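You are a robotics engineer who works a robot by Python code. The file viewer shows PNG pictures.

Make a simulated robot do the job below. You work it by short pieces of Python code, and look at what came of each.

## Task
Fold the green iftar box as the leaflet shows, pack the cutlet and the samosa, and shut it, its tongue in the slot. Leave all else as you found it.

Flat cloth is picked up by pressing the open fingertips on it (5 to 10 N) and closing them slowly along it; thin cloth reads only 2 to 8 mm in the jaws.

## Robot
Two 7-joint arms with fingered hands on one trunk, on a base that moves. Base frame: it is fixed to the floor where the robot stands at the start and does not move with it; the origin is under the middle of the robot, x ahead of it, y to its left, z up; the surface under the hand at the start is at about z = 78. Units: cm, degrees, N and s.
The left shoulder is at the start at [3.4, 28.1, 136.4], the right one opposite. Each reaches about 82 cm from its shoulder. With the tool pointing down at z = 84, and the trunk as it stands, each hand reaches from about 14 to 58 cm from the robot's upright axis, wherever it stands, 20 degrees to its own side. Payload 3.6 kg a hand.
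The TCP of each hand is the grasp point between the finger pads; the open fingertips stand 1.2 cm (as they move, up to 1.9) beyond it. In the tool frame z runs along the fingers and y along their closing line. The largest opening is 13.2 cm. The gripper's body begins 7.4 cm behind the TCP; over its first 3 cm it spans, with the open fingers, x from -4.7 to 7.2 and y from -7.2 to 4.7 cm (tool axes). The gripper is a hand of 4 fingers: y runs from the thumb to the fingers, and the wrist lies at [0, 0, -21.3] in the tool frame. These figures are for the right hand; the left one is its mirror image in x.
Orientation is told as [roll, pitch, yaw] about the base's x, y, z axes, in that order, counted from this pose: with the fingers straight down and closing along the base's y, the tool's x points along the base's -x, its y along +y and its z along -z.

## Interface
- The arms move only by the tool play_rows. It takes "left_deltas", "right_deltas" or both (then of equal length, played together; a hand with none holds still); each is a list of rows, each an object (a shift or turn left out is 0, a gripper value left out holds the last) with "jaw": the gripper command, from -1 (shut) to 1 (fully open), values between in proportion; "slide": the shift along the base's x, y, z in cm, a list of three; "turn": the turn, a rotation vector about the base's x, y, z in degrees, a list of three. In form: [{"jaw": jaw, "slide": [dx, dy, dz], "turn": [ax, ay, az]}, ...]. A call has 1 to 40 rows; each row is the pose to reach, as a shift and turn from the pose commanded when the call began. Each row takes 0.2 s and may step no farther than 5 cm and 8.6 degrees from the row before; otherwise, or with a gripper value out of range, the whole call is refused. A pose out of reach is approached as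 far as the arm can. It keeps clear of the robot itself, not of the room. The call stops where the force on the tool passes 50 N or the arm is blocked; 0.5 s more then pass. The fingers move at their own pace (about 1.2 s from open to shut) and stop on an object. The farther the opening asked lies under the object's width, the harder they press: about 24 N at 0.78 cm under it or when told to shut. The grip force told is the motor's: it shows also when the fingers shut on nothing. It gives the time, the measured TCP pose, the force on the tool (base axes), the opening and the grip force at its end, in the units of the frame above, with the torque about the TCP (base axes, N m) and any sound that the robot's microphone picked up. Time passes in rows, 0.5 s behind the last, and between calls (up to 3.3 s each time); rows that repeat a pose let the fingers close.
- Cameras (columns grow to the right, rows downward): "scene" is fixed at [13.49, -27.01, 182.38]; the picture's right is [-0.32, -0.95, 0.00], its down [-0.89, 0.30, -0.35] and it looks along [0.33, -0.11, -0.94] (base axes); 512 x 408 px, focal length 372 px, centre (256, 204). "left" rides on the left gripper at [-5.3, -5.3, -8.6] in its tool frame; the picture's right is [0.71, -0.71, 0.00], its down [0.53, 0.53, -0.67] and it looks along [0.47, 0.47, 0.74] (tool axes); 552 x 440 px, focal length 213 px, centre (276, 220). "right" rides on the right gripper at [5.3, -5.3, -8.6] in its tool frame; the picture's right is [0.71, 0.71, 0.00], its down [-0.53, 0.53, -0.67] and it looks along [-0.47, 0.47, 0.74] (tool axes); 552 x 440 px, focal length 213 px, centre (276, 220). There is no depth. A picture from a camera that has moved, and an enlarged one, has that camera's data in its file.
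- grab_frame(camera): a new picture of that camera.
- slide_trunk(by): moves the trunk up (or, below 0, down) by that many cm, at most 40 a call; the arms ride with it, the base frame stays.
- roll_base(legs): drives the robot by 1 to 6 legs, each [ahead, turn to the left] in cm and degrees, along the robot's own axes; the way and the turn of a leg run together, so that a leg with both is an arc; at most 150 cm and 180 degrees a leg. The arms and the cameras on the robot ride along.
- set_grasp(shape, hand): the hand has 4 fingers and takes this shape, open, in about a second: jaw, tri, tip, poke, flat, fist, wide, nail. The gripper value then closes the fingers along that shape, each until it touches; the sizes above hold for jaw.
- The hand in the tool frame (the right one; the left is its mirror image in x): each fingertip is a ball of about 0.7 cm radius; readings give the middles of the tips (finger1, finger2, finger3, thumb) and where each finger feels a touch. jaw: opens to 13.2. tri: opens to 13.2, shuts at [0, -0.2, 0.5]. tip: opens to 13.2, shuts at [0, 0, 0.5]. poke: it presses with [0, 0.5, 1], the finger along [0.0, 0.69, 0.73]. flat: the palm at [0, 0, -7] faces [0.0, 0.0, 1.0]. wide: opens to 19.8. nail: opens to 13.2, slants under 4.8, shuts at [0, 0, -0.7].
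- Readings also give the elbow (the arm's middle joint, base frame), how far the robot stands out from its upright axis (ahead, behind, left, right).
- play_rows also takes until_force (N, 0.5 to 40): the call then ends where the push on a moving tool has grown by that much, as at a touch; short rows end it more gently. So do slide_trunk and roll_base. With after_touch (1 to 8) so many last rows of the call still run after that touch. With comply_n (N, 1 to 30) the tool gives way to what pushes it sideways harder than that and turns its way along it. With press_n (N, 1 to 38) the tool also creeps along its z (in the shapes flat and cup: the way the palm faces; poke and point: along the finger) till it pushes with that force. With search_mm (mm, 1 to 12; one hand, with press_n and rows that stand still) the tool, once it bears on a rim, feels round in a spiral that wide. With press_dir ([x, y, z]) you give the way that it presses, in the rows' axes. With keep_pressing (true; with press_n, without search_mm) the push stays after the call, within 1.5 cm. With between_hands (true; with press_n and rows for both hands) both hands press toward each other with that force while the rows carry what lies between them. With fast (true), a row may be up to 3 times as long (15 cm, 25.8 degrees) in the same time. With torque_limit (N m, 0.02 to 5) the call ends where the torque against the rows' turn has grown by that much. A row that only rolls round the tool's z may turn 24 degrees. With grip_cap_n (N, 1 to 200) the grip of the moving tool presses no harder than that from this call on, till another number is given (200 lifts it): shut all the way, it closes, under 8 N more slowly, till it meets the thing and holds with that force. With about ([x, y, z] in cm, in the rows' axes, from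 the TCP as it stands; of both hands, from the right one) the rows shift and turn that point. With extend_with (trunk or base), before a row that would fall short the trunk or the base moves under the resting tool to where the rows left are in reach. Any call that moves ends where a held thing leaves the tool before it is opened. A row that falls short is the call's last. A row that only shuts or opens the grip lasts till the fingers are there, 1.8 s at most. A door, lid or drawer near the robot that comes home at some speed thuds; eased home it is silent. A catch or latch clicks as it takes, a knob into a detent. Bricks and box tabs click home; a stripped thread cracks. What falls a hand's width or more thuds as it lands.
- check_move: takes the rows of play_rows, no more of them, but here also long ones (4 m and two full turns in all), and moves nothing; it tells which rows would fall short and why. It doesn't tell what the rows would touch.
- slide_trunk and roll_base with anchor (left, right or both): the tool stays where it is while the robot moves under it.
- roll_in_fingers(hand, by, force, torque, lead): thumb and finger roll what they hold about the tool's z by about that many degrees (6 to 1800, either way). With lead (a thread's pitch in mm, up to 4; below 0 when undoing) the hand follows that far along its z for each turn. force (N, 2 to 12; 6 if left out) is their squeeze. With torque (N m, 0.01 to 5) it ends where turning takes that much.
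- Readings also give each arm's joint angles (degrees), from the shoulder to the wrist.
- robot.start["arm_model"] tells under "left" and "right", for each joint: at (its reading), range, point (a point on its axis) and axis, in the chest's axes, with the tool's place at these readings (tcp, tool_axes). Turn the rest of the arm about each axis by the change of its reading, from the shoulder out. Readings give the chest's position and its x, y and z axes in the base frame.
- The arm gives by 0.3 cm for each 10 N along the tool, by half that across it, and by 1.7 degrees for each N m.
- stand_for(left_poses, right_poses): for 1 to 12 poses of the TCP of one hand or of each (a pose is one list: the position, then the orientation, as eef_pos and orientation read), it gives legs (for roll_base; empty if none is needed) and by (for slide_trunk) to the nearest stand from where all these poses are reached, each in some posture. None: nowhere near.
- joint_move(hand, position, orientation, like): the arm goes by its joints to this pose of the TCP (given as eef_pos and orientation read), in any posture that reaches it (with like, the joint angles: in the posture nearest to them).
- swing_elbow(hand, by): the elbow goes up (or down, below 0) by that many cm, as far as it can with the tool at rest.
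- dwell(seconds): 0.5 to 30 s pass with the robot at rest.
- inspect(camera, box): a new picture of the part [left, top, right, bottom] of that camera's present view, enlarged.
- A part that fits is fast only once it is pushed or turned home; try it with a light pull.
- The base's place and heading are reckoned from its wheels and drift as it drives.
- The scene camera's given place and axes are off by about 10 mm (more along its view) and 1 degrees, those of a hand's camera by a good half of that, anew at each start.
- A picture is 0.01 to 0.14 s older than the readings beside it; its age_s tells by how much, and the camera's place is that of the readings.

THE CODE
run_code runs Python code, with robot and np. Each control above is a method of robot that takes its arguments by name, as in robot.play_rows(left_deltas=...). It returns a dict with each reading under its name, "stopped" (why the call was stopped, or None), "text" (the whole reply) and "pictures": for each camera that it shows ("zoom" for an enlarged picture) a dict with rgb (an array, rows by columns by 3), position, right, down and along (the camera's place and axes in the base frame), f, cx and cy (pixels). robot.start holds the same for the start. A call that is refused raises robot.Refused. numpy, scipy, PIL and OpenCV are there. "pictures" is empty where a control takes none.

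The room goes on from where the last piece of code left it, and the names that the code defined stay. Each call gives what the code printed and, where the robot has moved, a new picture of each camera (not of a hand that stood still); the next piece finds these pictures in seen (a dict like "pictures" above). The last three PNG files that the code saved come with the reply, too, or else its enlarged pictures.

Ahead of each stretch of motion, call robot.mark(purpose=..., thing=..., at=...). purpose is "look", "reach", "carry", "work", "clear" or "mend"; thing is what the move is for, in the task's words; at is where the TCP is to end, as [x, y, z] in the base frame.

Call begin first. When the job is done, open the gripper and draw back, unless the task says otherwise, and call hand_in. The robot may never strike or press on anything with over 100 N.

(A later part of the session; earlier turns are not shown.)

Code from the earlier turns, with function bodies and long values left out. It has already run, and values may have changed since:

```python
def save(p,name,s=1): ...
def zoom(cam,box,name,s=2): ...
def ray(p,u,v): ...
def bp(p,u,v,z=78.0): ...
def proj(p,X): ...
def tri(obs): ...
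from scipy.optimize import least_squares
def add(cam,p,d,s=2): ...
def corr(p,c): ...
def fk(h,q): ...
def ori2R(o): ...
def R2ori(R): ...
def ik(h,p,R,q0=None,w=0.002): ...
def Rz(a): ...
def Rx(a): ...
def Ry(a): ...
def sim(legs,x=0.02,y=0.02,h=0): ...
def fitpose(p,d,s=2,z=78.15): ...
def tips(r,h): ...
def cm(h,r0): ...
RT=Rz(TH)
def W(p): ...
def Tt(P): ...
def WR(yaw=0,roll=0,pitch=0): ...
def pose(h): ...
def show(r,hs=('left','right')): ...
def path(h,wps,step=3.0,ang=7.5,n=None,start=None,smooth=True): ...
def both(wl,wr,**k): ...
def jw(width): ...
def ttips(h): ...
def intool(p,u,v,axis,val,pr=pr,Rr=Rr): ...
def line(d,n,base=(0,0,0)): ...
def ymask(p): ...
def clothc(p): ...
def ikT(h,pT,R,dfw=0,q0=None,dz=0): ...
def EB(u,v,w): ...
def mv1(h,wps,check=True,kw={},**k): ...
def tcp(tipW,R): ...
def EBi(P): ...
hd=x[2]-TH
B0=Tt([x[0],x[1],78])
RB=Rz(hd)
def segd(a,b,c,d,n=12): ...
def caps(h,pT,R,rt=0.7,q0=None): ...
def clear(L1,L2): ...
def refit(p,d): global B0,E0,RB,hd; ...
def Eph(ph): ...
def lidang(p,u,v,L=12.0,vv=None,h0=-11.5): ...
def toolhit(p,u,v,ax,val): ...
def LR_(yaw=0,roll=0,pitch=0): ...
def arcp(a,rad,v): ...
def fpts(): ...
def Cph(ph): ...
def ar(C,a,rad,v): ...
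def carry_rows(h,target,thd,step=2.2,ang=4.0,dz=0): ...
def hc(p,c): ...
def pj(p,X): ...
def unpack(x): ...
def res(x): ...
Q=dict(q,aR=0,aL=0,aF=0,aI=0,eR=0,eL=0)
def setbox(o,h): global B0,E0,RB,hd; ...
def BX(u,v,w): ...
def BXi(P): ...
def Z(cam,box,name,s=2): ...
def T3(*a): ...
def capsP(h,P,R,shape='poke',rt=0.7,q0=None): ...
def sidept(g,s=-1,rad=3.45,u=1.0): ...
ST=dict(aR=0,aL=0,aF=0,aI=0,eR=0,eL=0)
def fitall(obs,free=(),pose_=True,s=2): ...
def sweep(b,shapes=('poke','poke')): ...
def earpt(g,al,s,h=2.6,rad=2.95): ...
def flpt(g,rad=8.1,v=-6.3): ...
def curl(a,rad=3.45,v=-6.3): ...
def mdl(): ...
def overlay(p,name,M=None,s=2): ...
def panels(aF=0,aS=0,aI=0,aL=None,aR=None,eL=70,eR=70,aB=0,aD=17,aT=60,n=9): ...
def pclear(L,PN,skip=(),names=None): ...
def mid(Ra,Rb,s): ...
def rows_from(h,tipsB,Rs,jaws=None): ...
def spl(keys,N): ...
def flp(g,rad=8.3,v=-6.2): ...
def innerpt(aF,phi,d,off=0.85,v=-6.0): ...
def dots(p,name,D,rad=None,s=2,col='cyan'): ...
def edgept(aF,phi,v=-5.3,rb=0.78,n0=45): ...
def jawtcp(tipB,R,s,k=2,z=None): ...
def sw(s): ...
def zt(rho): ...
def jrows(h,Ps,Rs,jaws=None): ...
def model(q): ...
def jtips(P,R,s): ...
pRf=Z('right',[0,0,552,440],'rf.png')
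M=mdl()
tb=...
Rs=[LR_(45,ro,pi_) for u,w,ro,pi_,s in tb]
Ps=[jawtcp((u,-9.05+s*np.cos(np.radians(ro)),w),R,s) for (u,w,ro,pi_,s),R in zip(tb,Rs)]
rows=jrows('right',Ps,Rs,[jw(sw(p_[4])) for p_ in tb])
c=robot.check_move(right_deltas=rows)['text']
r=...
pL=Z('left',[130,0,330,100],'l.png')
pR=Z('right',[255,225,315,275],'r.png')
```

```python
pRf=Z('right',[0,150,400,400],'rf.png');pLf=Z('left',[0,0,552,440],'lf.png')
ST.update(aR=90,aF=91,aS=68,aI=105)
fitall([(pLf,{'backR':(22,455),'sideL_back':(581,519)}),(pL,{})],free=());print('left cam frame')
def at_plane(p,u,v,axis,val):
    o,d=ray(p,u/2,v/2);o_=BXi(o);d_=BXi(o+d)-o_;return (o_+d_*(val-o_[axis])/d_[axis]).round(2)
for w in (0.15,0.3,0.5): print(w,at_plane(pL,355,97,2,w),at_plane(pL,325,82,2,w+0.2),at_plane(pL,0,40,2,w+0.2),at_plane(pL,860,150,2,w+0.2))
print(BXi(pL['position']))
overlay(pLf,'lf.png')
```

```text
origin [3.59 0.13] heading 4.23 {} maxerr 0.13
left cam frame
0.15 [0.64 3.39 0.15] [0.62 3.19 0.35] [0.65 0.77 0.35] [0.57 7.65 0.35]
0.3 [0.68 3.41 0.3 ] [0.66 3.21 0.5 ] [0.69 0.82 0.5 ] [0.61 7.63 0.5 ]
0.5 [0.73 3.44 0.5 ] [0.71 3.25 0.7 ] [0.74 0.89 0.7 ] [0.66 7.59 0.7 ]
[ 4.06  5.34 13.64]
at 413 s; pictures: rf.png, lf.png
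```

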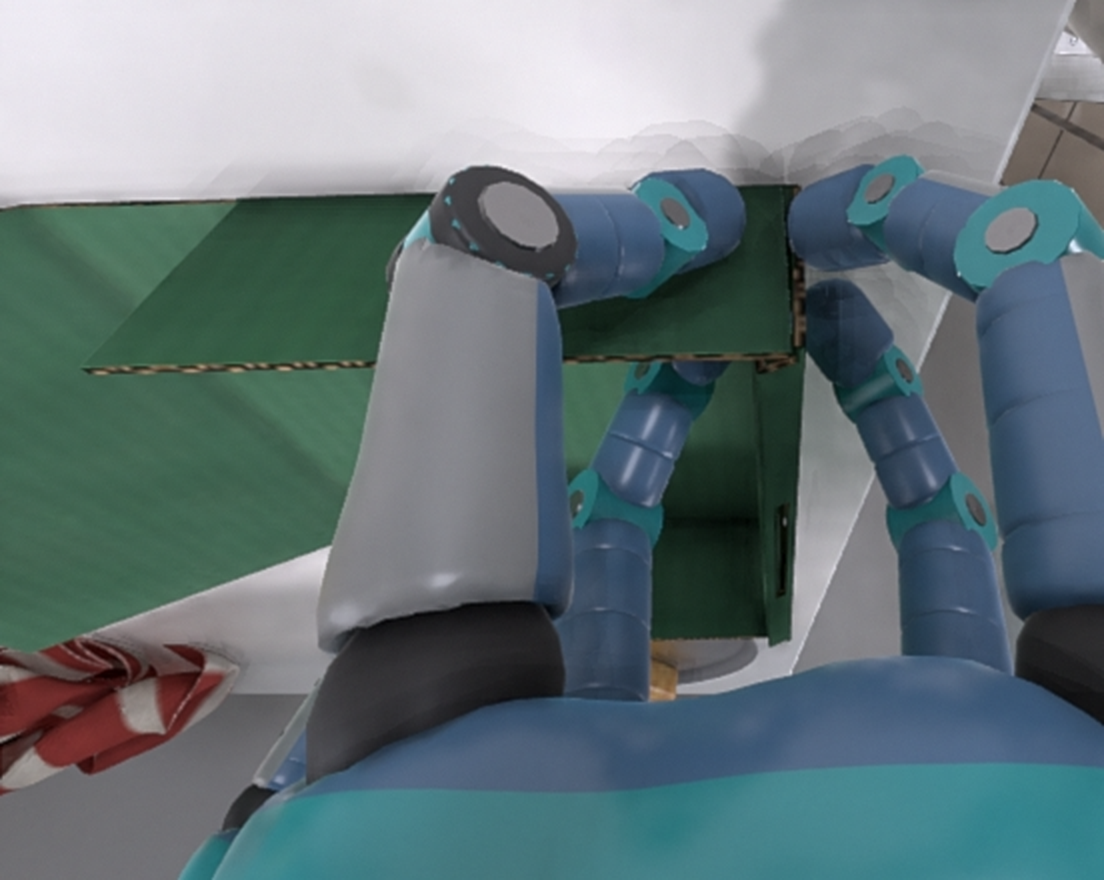

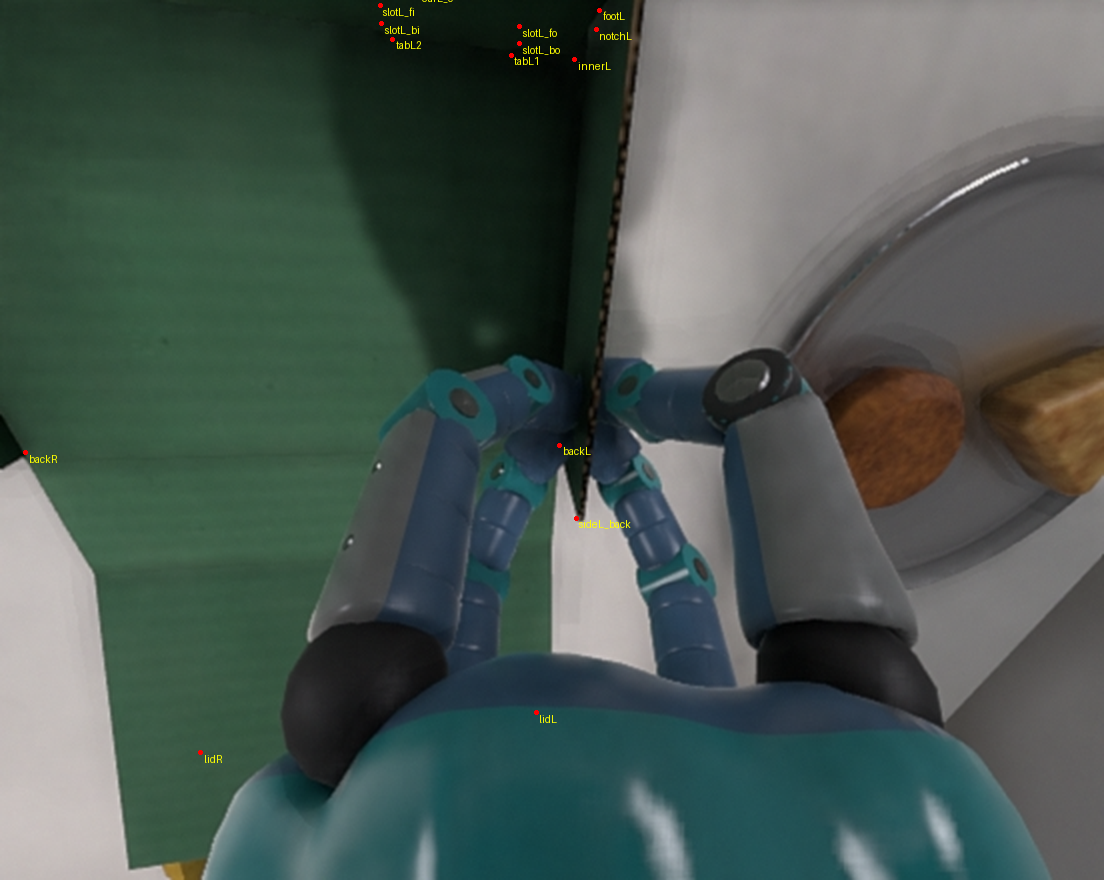

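```python
pr,Rr=pose('right')
def sl(v): return [float(x) for x in RT@RB@np.array(v,float)]
robot.mark(purpose='work',thing='tabs of the inner front wall',at=[float(x) for x in pr+sl([0,0,-0.35])])
rows=[{'jaw':-1}]*2+[{'jaw':-1,'slide':sl([0,0,-0.12*k]),'turn':sl([0,2.0*k,0])} for k in(1,2,3)]+[{'jaw':-1,'slide':sl([0,0,-0.36]),'turn':sl([0,6,0])}]
r=robot.play_rows(right_deltas=rows,grip_cap_n=24);show(r);print([BXi(t).round(2) for t in tips(r,'right')])
pL=Z('left',[130,0,330,100],'l.png');pR=Z('right',[255,225,315,275],'r.png');pS=Z('scene',[200,232,260,272],'s.png')
```

```text
t 415.0 stopped: None
  left T [12.3   8.95  3.08] ori [-16.1, -3.5, -134.8] F [ 3.53  5.73 -0.5 ] w 1.85 g 24.4 q [ 60.  16. -66.  63.  70. -95.  20.]
  right T [ 4.69 -7.4   2.09] ori [6.6, 2.3, 38.3] F [-2.68 -8.72  6.3 ] w 2.85 g 24.3 q [ 55.  26. -73.  94.  65. -84. -62.]
  > left_touch: [[-0.37, -0.14, 0.54], -, [0.58, 0.27, 0.4], [-0.42, -0.82, 0.11]]
  > right_touch: [[0.75, -0.05, 0.04], [-0.32, 0.85, 0.44], [-0.92, 0.46, 0.65], [-0.15, -1.02, 0.08]]
  > right joints allow a turn about the tool's z of: [270.0, -110.0]
[array([-0.22, -8.3 ,  2.18]), array([-0.32, -6.73,  2.07]), array([ 1.38, -6.75,  1.99]), array([ 1.47, -8.5 ,  1.87])]
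at 415 s; pictures: scene, right, l.png, r.png, s.png
```

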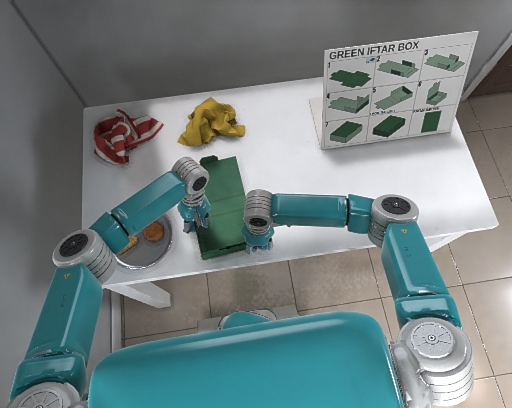

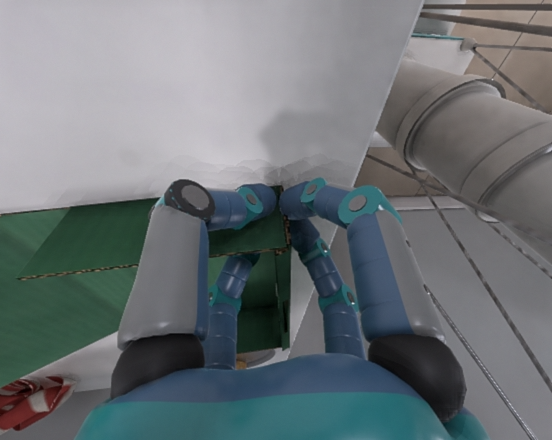

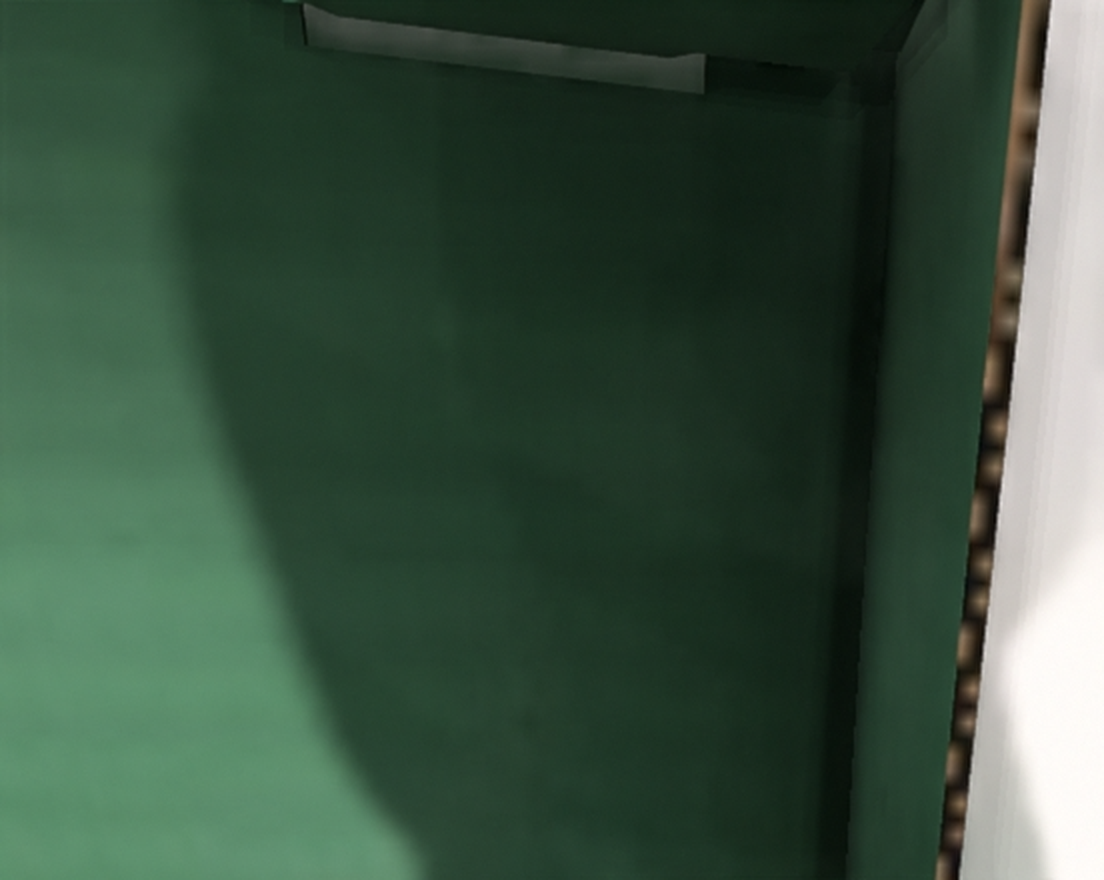

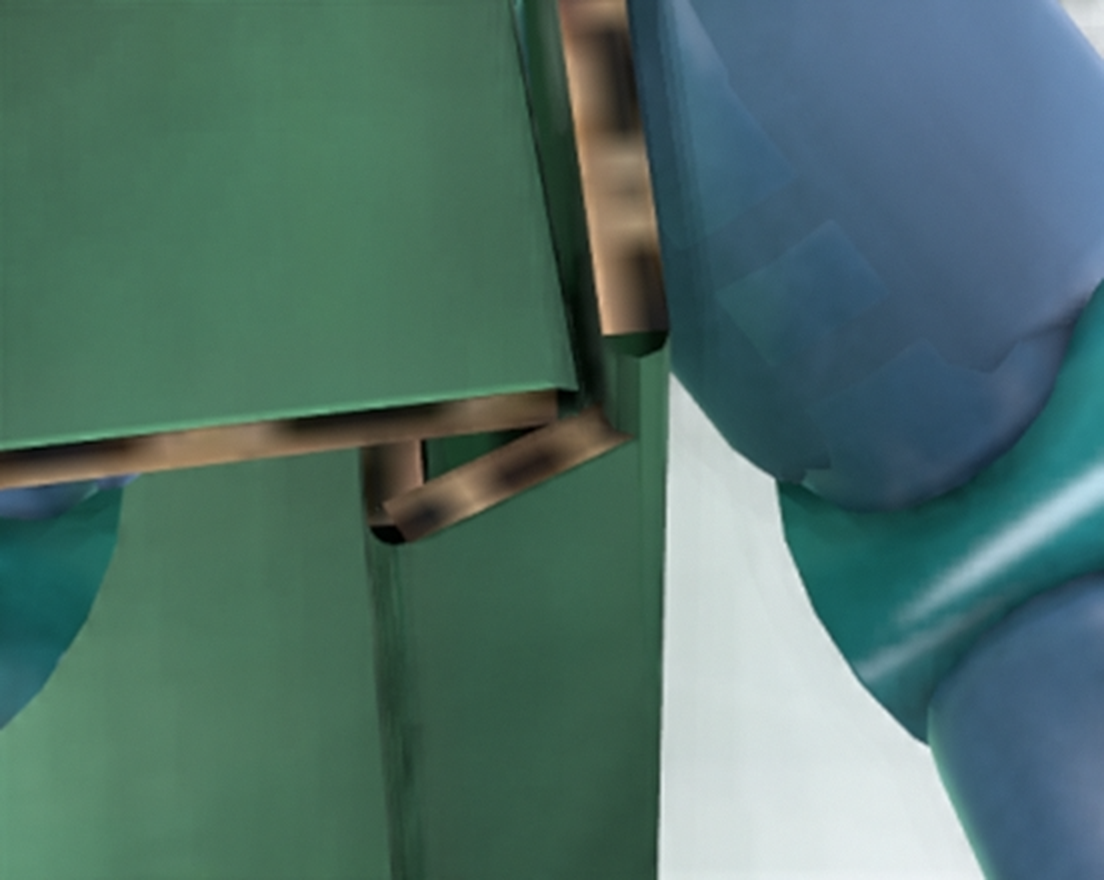

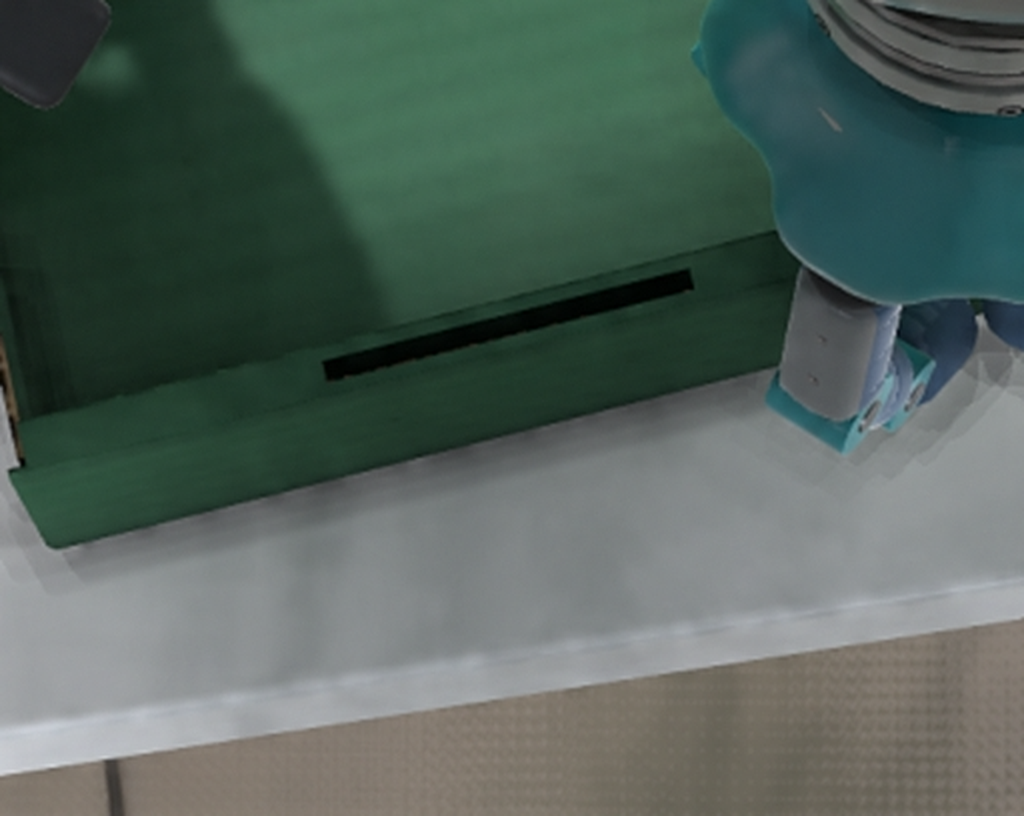

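```python
setbox(np.array([3.6,0.35,0]),4.9)
pl,Rl=pose('left');t0=BXi(pl);print(t0)
LP=LR_(-132,-5,13)
keys=[(0,pl,Rl),(2,pl+[0,0,0.1],Rl),(4,BX(8.3,7.9,5.6),mid(Rl,LP,0.15)),(6,BX(5.2,6.7,7.6),mid(Rl,LP,0.55)),(8,BX(1.4,5.2,7.6),mid(Rl,LP,0.9)),(10,BX(0.1,4.8,6.7),LP)]
Ps,Rs=spl(keys,10)
rows=jrows('left',Ps,Rs,[jw(w) for w in(3.6,3.6,3.6,3.6,3.0,1.5,0,0,0,0)])
print(robot.check_move(left_deltas=rows)['text'][:100],sweep(dict(left_deltas=rows),('jaw','jaw')))
```

```text
[9.4  7.83 3.08]
every row is in reach
left fingertips at the last pose, as now bent (base frame): [[40.0, -24.3, 84. (np.float64(5.37), 'wrist', 'wrist')
at 415 s; pictures: scene
```

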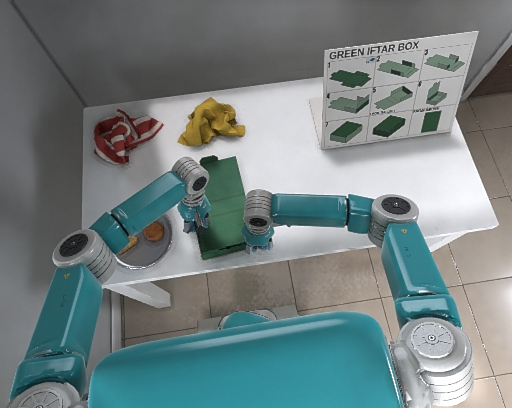

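```python
robot.mark(purpose='reach',thing='top of the front wall',at=[float(x) for x in Ps[-1]])
r=robot.play_rows(left_deltas=rows);show(r);print(r['left_fingertips'],[BXi(t).round(2) for t in tips(r,'left')])
pS=Z('scene',[180,200,290,290],'s.png');pL=Z('left',[100,60,450,340],'l.png');pR=Z('right',[230,220,330,370],'r.png')
```

```text
t 417.9 stopped: stopped in row 9 (left hand): the held thing left the tool; the commanded pose is now the measured one
  left T [7.02 7.36 7.63] ori [-10.5, -8.8, -135.8] F [-0.86  0.25 -0.7 ] w 2.45 g 24.0 q [ 56.  24. -61.  89.  72. -98.  32.]
  right T [ 5.13 -7.89  2.18] ori [6.1, 2.4, 37.4] F [ 0.26 -1.99  1.5 ] w 2.62 g 23.8 q [ 55.  26. -73.  94.  65. -84. -62.]
  > left_touch: [-, -, [0.72, 0.38, 0.62], -]
  > right_touch: [[0.3, -0.06, -0.12], [-0.2, 0.45, 0.23], [-1.29, 0.3, 0.61], [-0.23, -0.62, -0.08]]
  > left joints allow a turn about the tool's z of: [200.0, -150.0]
  > stopped in row 9 (left hand): the held thing left the tool; the commanded pose is now the measured one
[[-0.5, -0.02, -0.09], [-0.07, 0.61, -0.08], [0.97, 0.0, 0.01], [-0.01, -0.63, -0.26]] [array([3.69, 6.32, 7.8 ]), array([4.43, 6.23, 7.61]), array([4.62, 7.42, 7.47]), array([3.6 , 7.09, 8.  ])]
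at 421 s; pictures: scene, right, left, s.png, l.png, r.png
```

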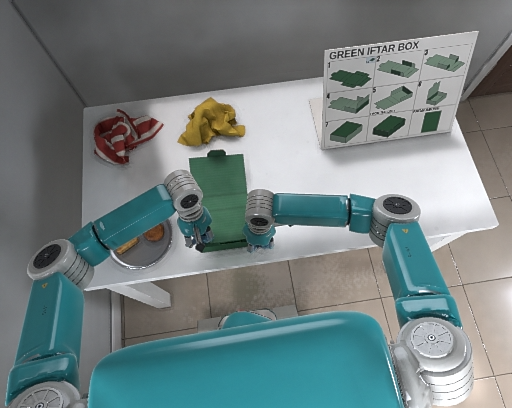

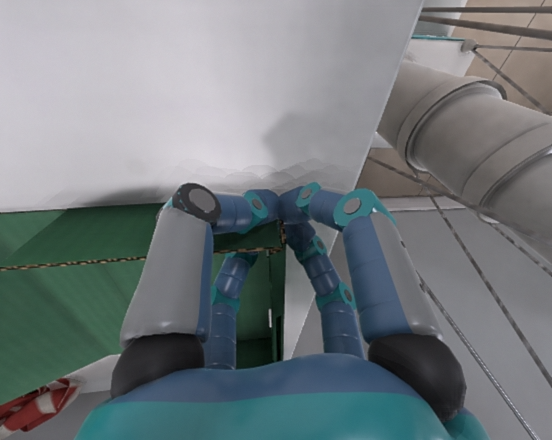

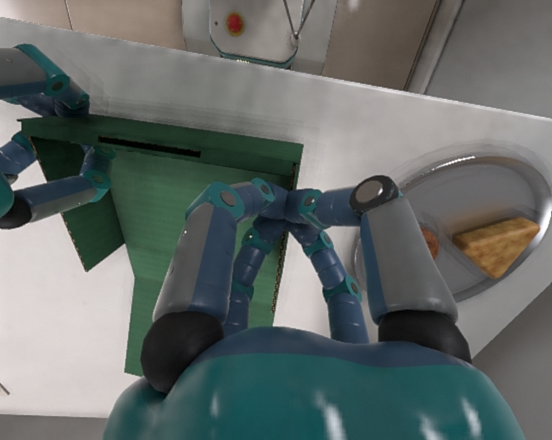

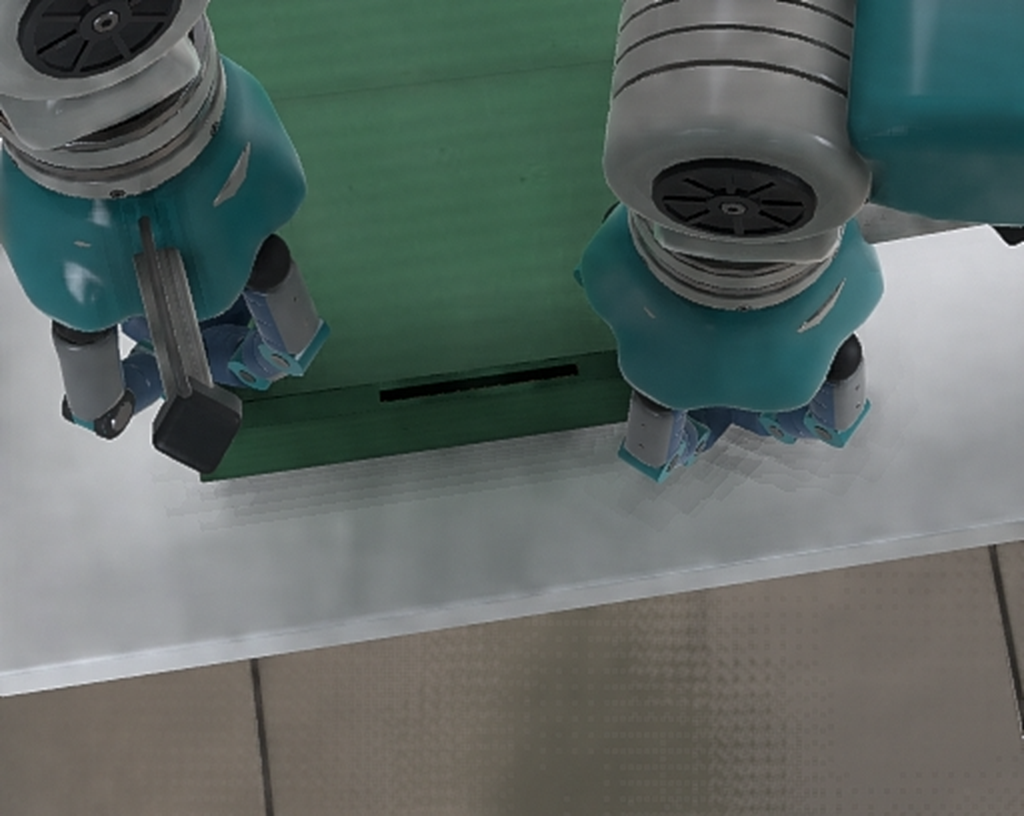

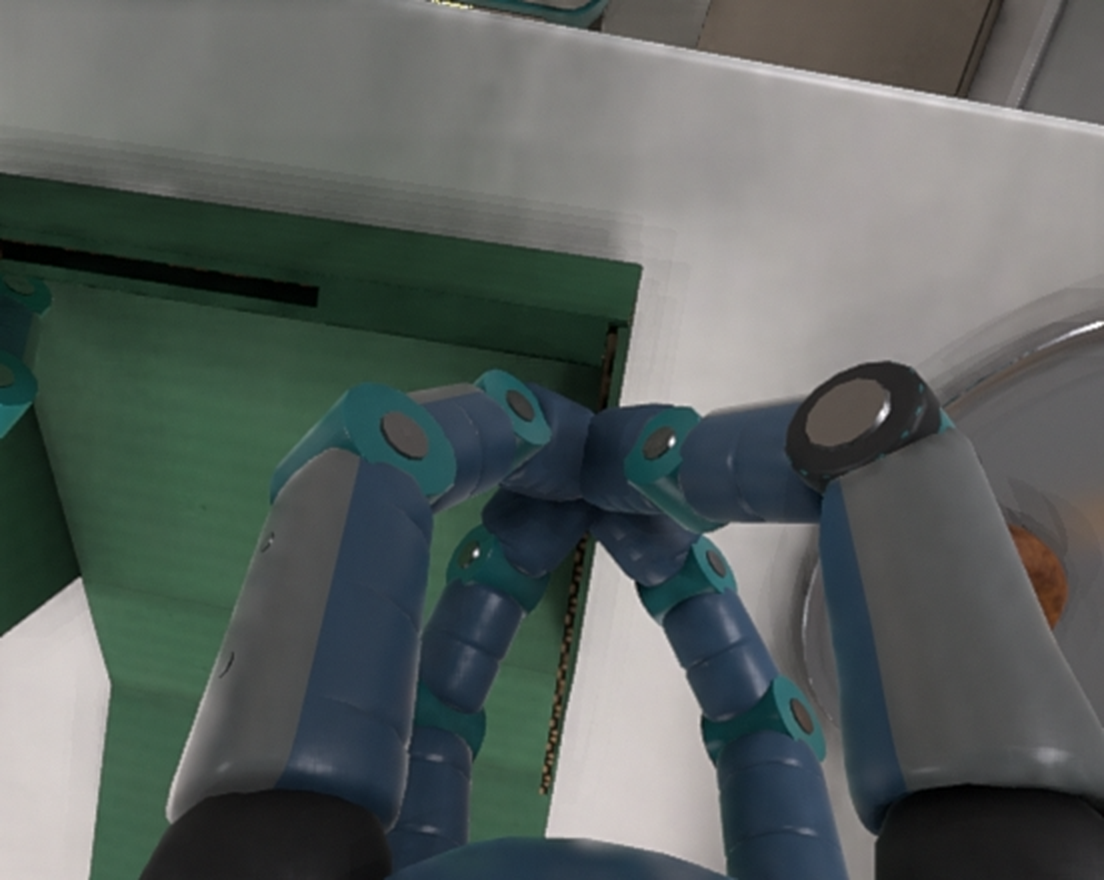

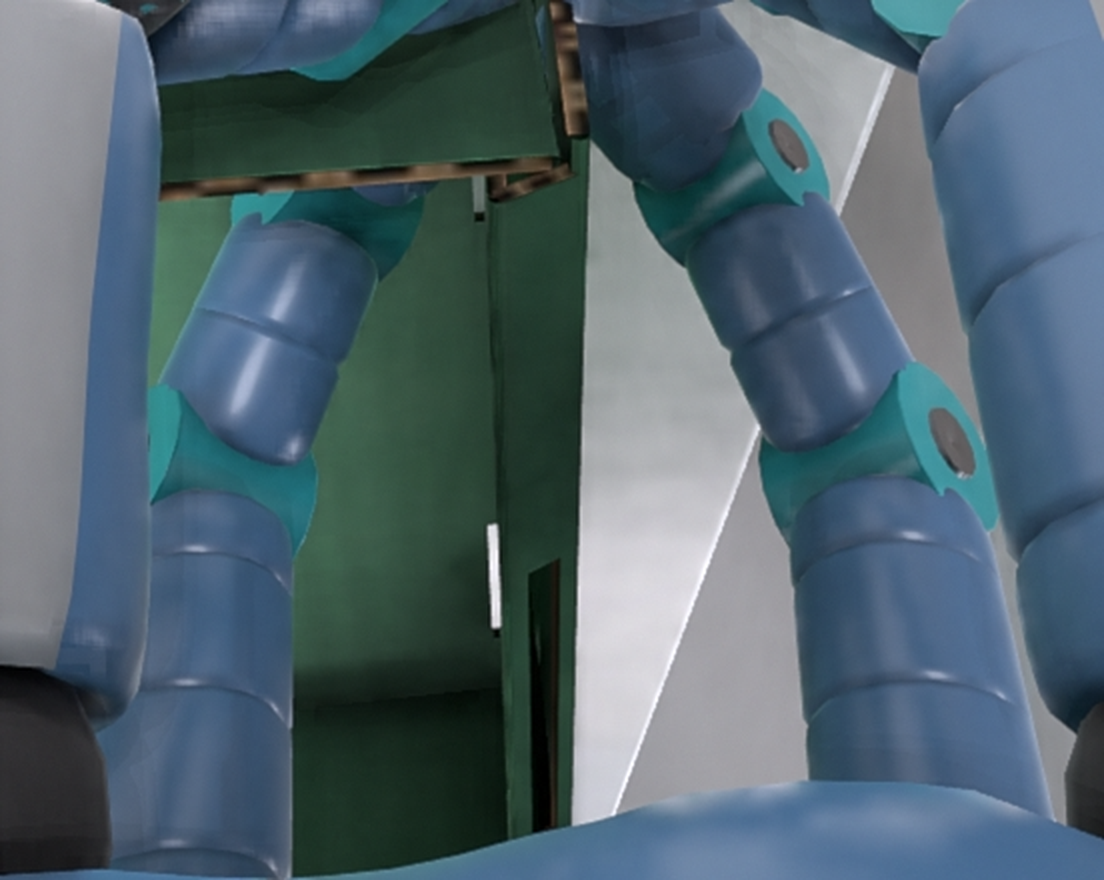

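```python
def TT(*a):
    P=tri([(p,u/2,v/2) for p,u,v in a]); return Tt(P[0]).round(2),np.round(P[1],2)
print('footL',TT((pS,201,481),(pL,641,266)))
print('tsL_b',TT((pS,382,401),(pL,319,287)),'tsL_f',TT((pS,380,391),(pL,317,307)))
print('tsR_b',TT((pS,578,375),(pR,559,560)),'tsR_f',TT((pS,576,365),(pR,528,575)))
pLf=Z('left',[0,0,552,440],'lf.png')
print('tsR_b L',TT((pS,578,375),(pLf,198,275)))
print([Tt(t).round(2) for t in tips(r,'left')],[Tt(t).round(2) for t in tips(r,'right')])
pL2=Z('left',[0,100,200,200],'l2.png')
```

```text
footL (array([4.43, 8.68, 0.78]), array([0.17, 0.17]))
tsL_b (array([4.18, 2.55, 8.11]), array([0.04, 0.04])) tsL_f (array([4.44, 2.57, 8.3 ]), array([0.04, 0.04]))
tsR_b (array([ 4.87, -3.16,  5.61]), array([0.16, 0.16])) tsR_f (array([ 5.17, -3.14,  5.71]), array([0.18, 0.18]))
tsR_b L (array([ 4.56, -3.19,  6.42]), array([0.08, 0.08]))
[array([6.74, 6.97, 7.8 ]), array([7.48, 6.94, 7.61]), array([7.57, 8.14, 7.47]), array([6.58, 7.72, 8.  ])] [array([ 4.69, -8.36,  2.37]), array([ 4.52, -7.35,  2.37]), array([ 6.05, -6.72,  1.97]), array([ 5.86, -8.45,  2.15])]
at 424 s; pictures: lf.png, l2.png
```

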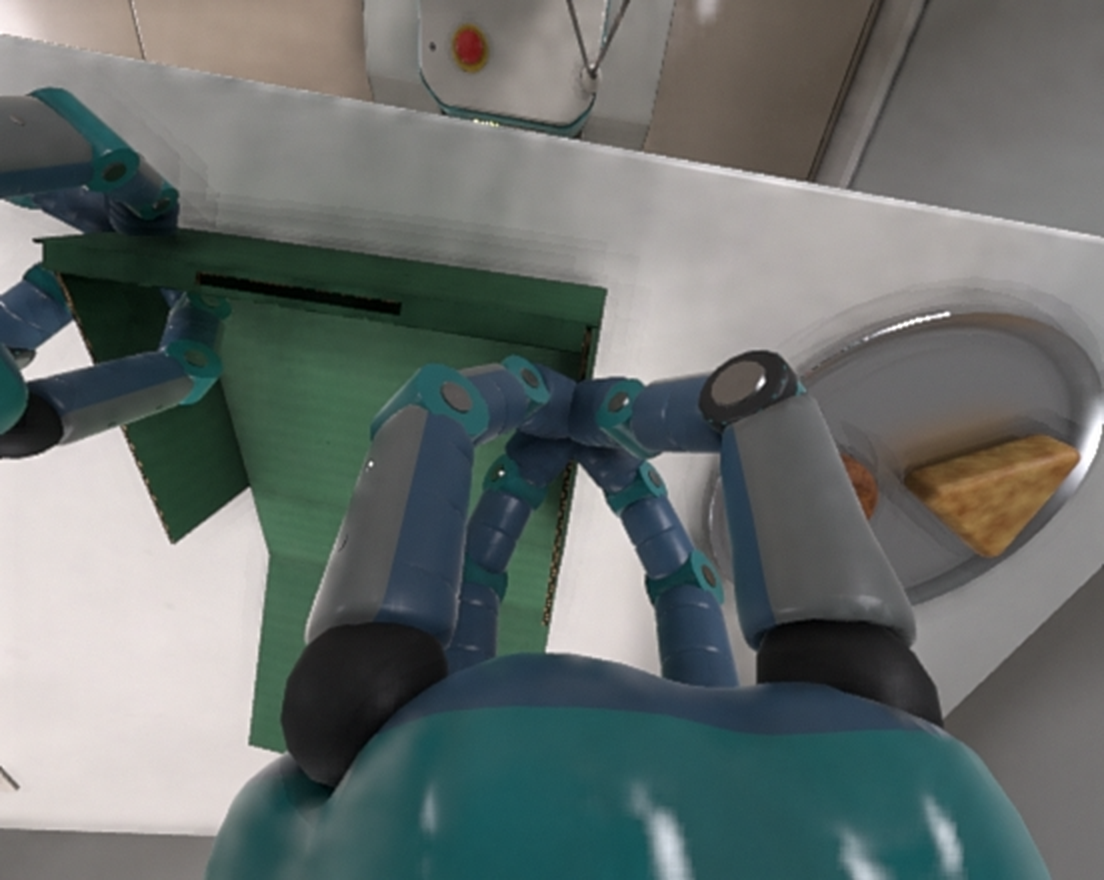

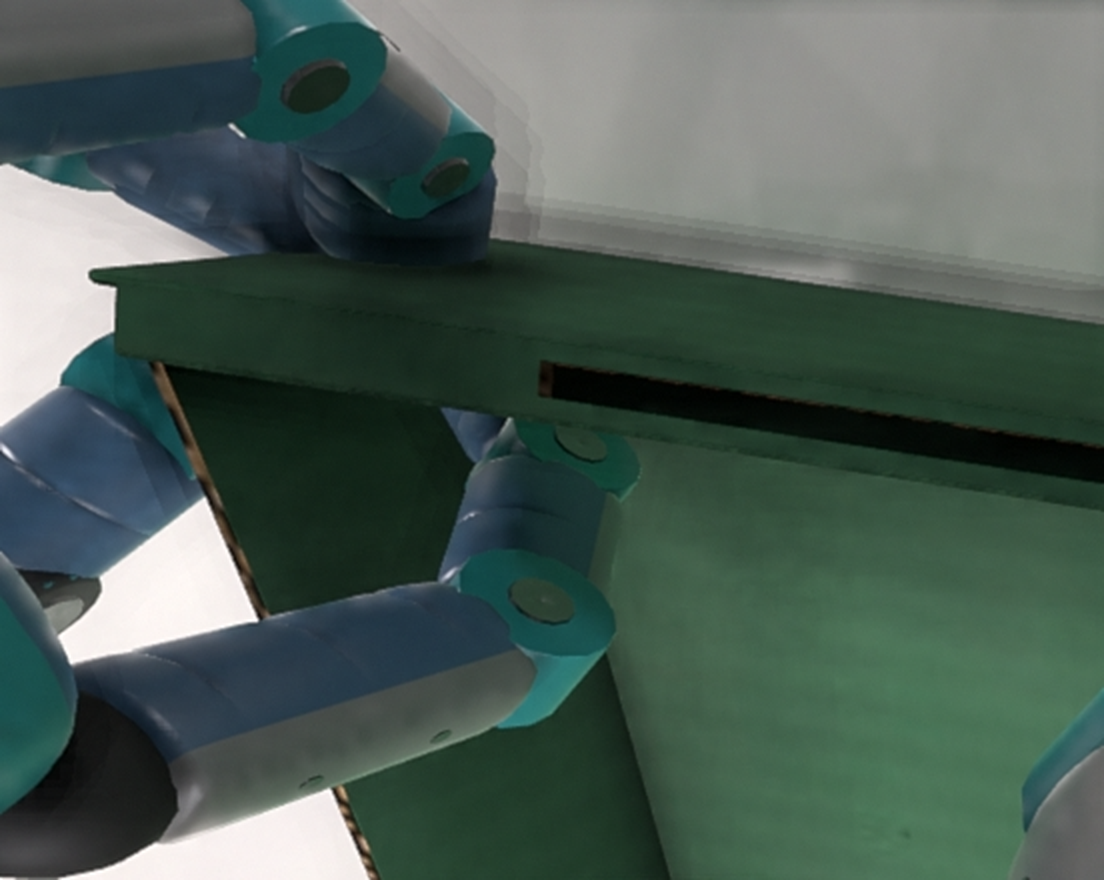

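```python
def fit6(obs,free=(),x0=None,s=2,quiet=False):
    P_=Tt(W(B0));x0=list(x0) if x0 is not None else [P_[0],P_[1],0,0,0,hd]
    x0=x0+[ST[k] for k in free]
    def mk(x):
        q=dict(Q,**ST);q.update(x=0,y=0,th=0);q.update(zip(free,x[6:]));M=model(q)
        R=Rz(x[5])@Ry(x[4])@Rx(x[3])
        return {k:W(np.array(x[:3])+R@(v-[0,0,78])) for k,v in M.items()}
    def f(x):
        M=mk(x);out=[]
        for p,d in obs:
            for n,(u,v) in d.items():
                uv,z=pj(p,M[n]);out+=list((uv-[u/s,v/s])*z/p['f'])
        return np.r_[out,0.002*(x-x0)]
    o=least_squares(f,x0)
    if not quiet: print('pose',o.x[:6].round(2),dict(zip(free,o.x[6:].round(1))),'maxerr',np.abs(o.fun).max().round(2))
    return o.x,mk(o.x)
pS=Z('scene',[180,200,290,290],'s.png');pLf=Z('left',[0,0,552,440],'lf.png');pRf=Z('right',[0,150,400,400],'rf.png')
ST.update(aL=90,aR=90,aF=90,aS=68,aI=114)
oL=(pLf,{'footL':(604,290),'otopR':(35,242),'c2R':(43,266),'tsR_b':(198,274),'tsL_b':(402,303),'tsL_f':(401,315),'sideR_back':(175,544),'backR':(249,486),'sideL_back':(545,624),'otopL':(597,328)})
x,M=fit6([oL],free=('aL','aR'))
x,M=fit6([oL,(pS,{'footL':(201,481),'tsL_b':(382,401),'tsL_f':(380,391),'tsR_b':(578,375),'tsR_f':(576,365)})],free=('aL','aR'))
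print({k:Tt(M[k]).round(2) for k in('footL','footR','backL','backR','c2L','c2R','sideL_front','sideL_back')})
overlay(pS,'s.png',M);overlay(pLf,'lf.png',M);overlay(pRf,'rf.png',M)
```

```text
pose [ 4.82  0.02  1.57 10.33  0.15  1.97] {'aL': np.float64(91.9), 'aR': np.float64(91.6)} maxerr 0.2
pose [4.67 0.29 1.84 9.99 0.72 1.96] {'aL': np.float64(96.1), 'aR': np.float64(89.8)} maxerr 0.39
{'footL': array([4.07, 8.41, 3.43]), 'footR': array([ 4.59, -7.91,  0.55]), 'backL': array([15.91,  8.78,  3.28]), 'backR': array([16.43, -7.46,  0.41]), 'c2L': array([4.75, 7.01, 8.01]), 'c2R': array([ 5.23, -8.11,  5.34]), 'sideL_front': array([4.51, 7.21, 7.52]), 'sideL_back': array([16.  ,  7.6 ,  7.38])}
at 428 s; pictures: s.png, lf.png, rf.png
```

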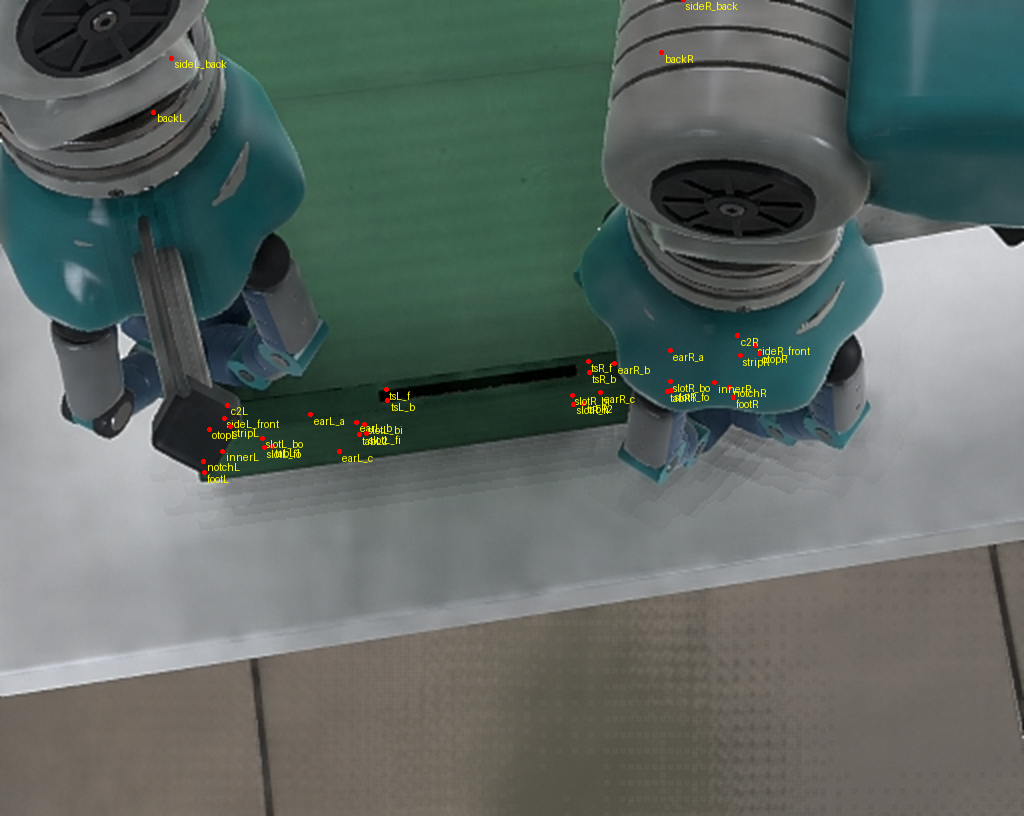

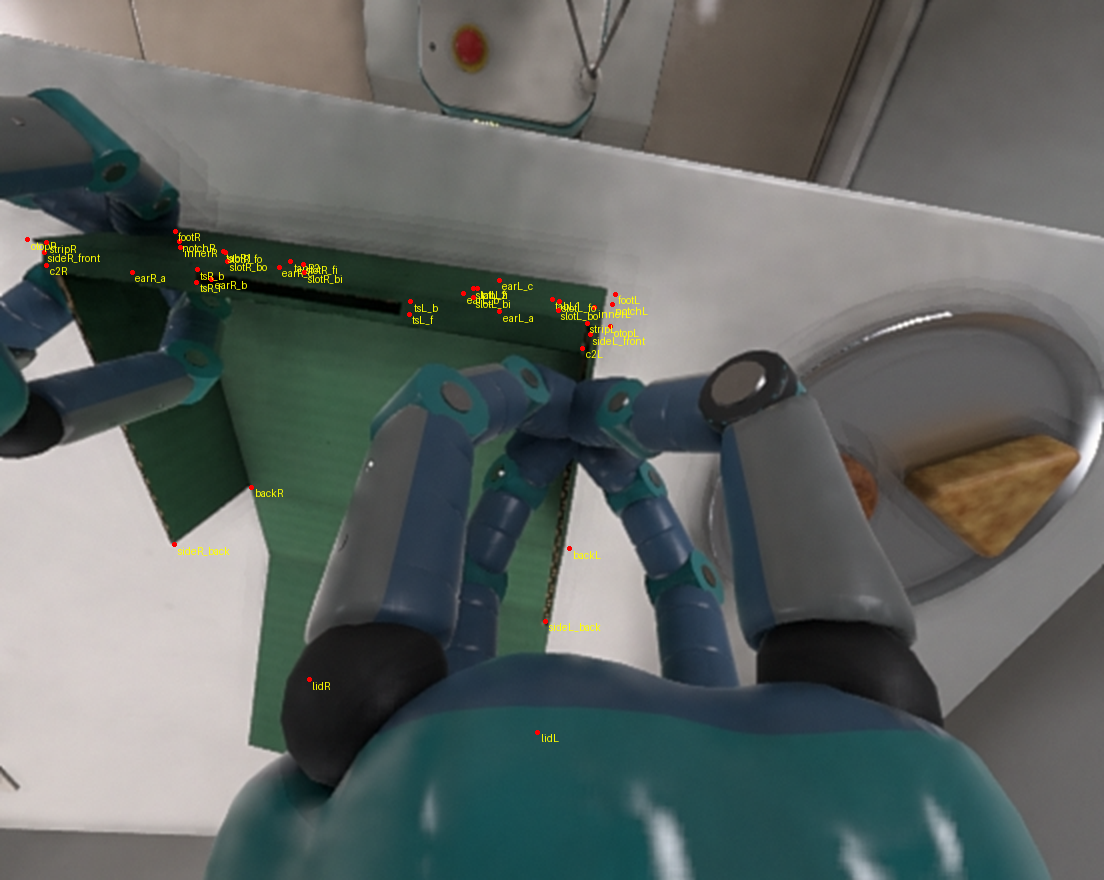

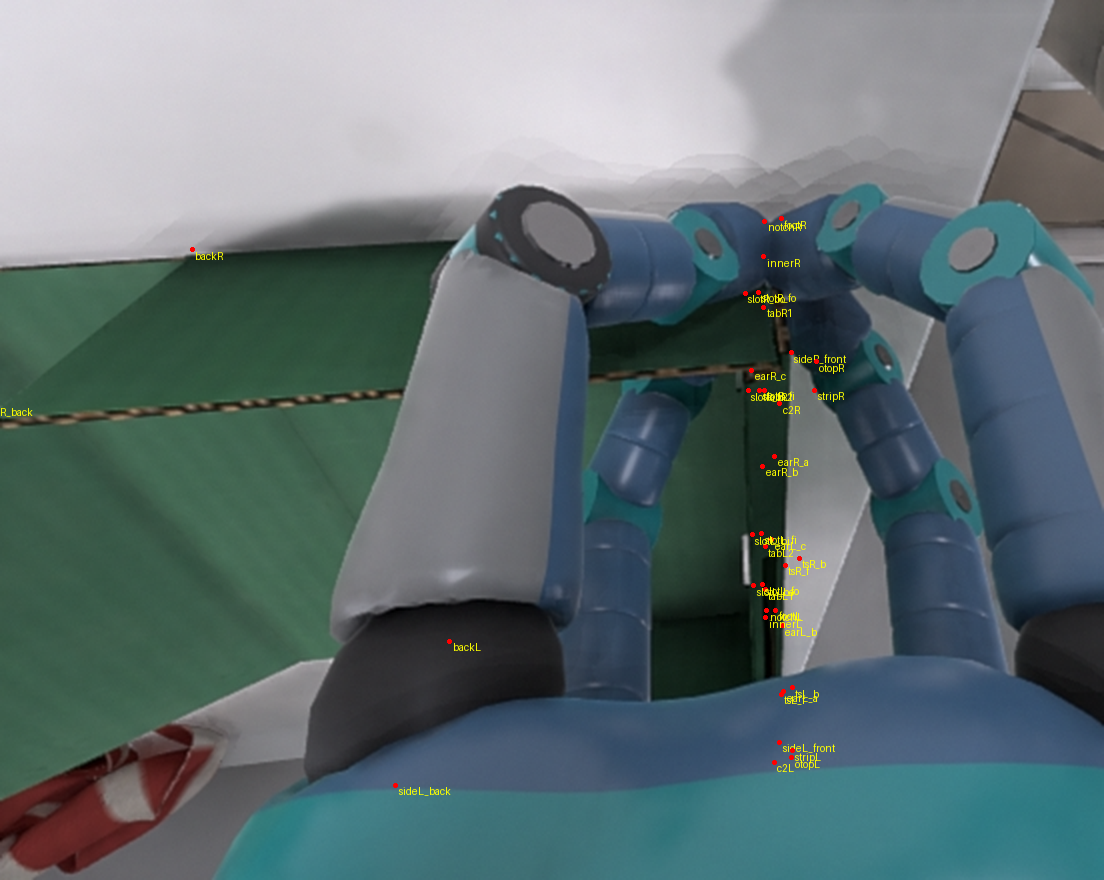

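```python
pl,Rl=pose('left');LP=WR(-130,-4,13)
pts=[(7.0,7.3,8.4),(6.7,6.9,9.1),(5.5,5.7,9.3),(4.5,4.7,8.9),(4.35,4.5,8.2),(4.35,4.8,7.4),(4.35,5.1,6.7),(4.35,5.3,6.2),(4.35,5.4,5.9)]
rows=jrows('left',[W(p_) for p_ in pts],[mid(Rl,LP,min(1,(i+1)/4)) for i in range(len(pts))])
c=robot.check_move(left_deltas=rows)['text'];print(c[:30],sweep(dict(left_deltas=rows),('jaw','jaw')))
robot.mark(purpose='work',thing='top of the front wall',at=[float(x) for x in W(pts[-1])])
r=robot.play_rows(left_deltas=rows);show(r);print([Tt(t).round(2) for t in tips(r,'left')],[Tt(t).round(2) for t in tips(r,'right')])
pS=Z('scene',[180,200,290,290],'s.png');pLf=Z('left',[0,0,552,440],'lf.png');pR=Z('right',[230,220,330,370],'r.png')
```

```text
every row is in reach
left fin (np.float64(4.74), 'wrist', 'wrist')
t 432.7 stopped: None
  left T [4.31 6.49 6.2 ] ori [-8.1, -9.9, -138.1] F [-1.02 28.38  7.8 ] w 2.5 g 23.9 q [ 52.  24. -62.  94.  69. -95.  33.]
  right T [ 4.94 -9.05  1.97] ori [5.1, 3.8, 37.3] F [ -0.4  -25.08   3.8 ] w 2.62 g 24.1 q [ 54.  27. -73.  94.  65. -85. -62.]
  > left_touch: [-, -, [1.0, 0.33, 0.74], -]
  > right_touch: [[0.21, -0.08, -0.19], [-0.18, 0.5, 0.17], [-1.24, 0.35, 0.33], [-0.22, -0.65, -0.1]]
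  > left joints allow a turn about the tool's z of: [200.0, -150.0]
[array([4.01, 6.12, 6.38]), array([4.75, 6.06, 6.21]), array([5.09, 7.43, 5.88]), array([3.94, 6.88, 6.68])] [array([ 4.56, -9.46,  2.19]), array([ 4.44, -8.52,  2.17]), array([ 5.91, -8.04,  1.75]), array([ 5.67, -9.6 ,  1.95])]
at 435 s; pictures: scene, right, left, s.png, lf.png, r.png
```

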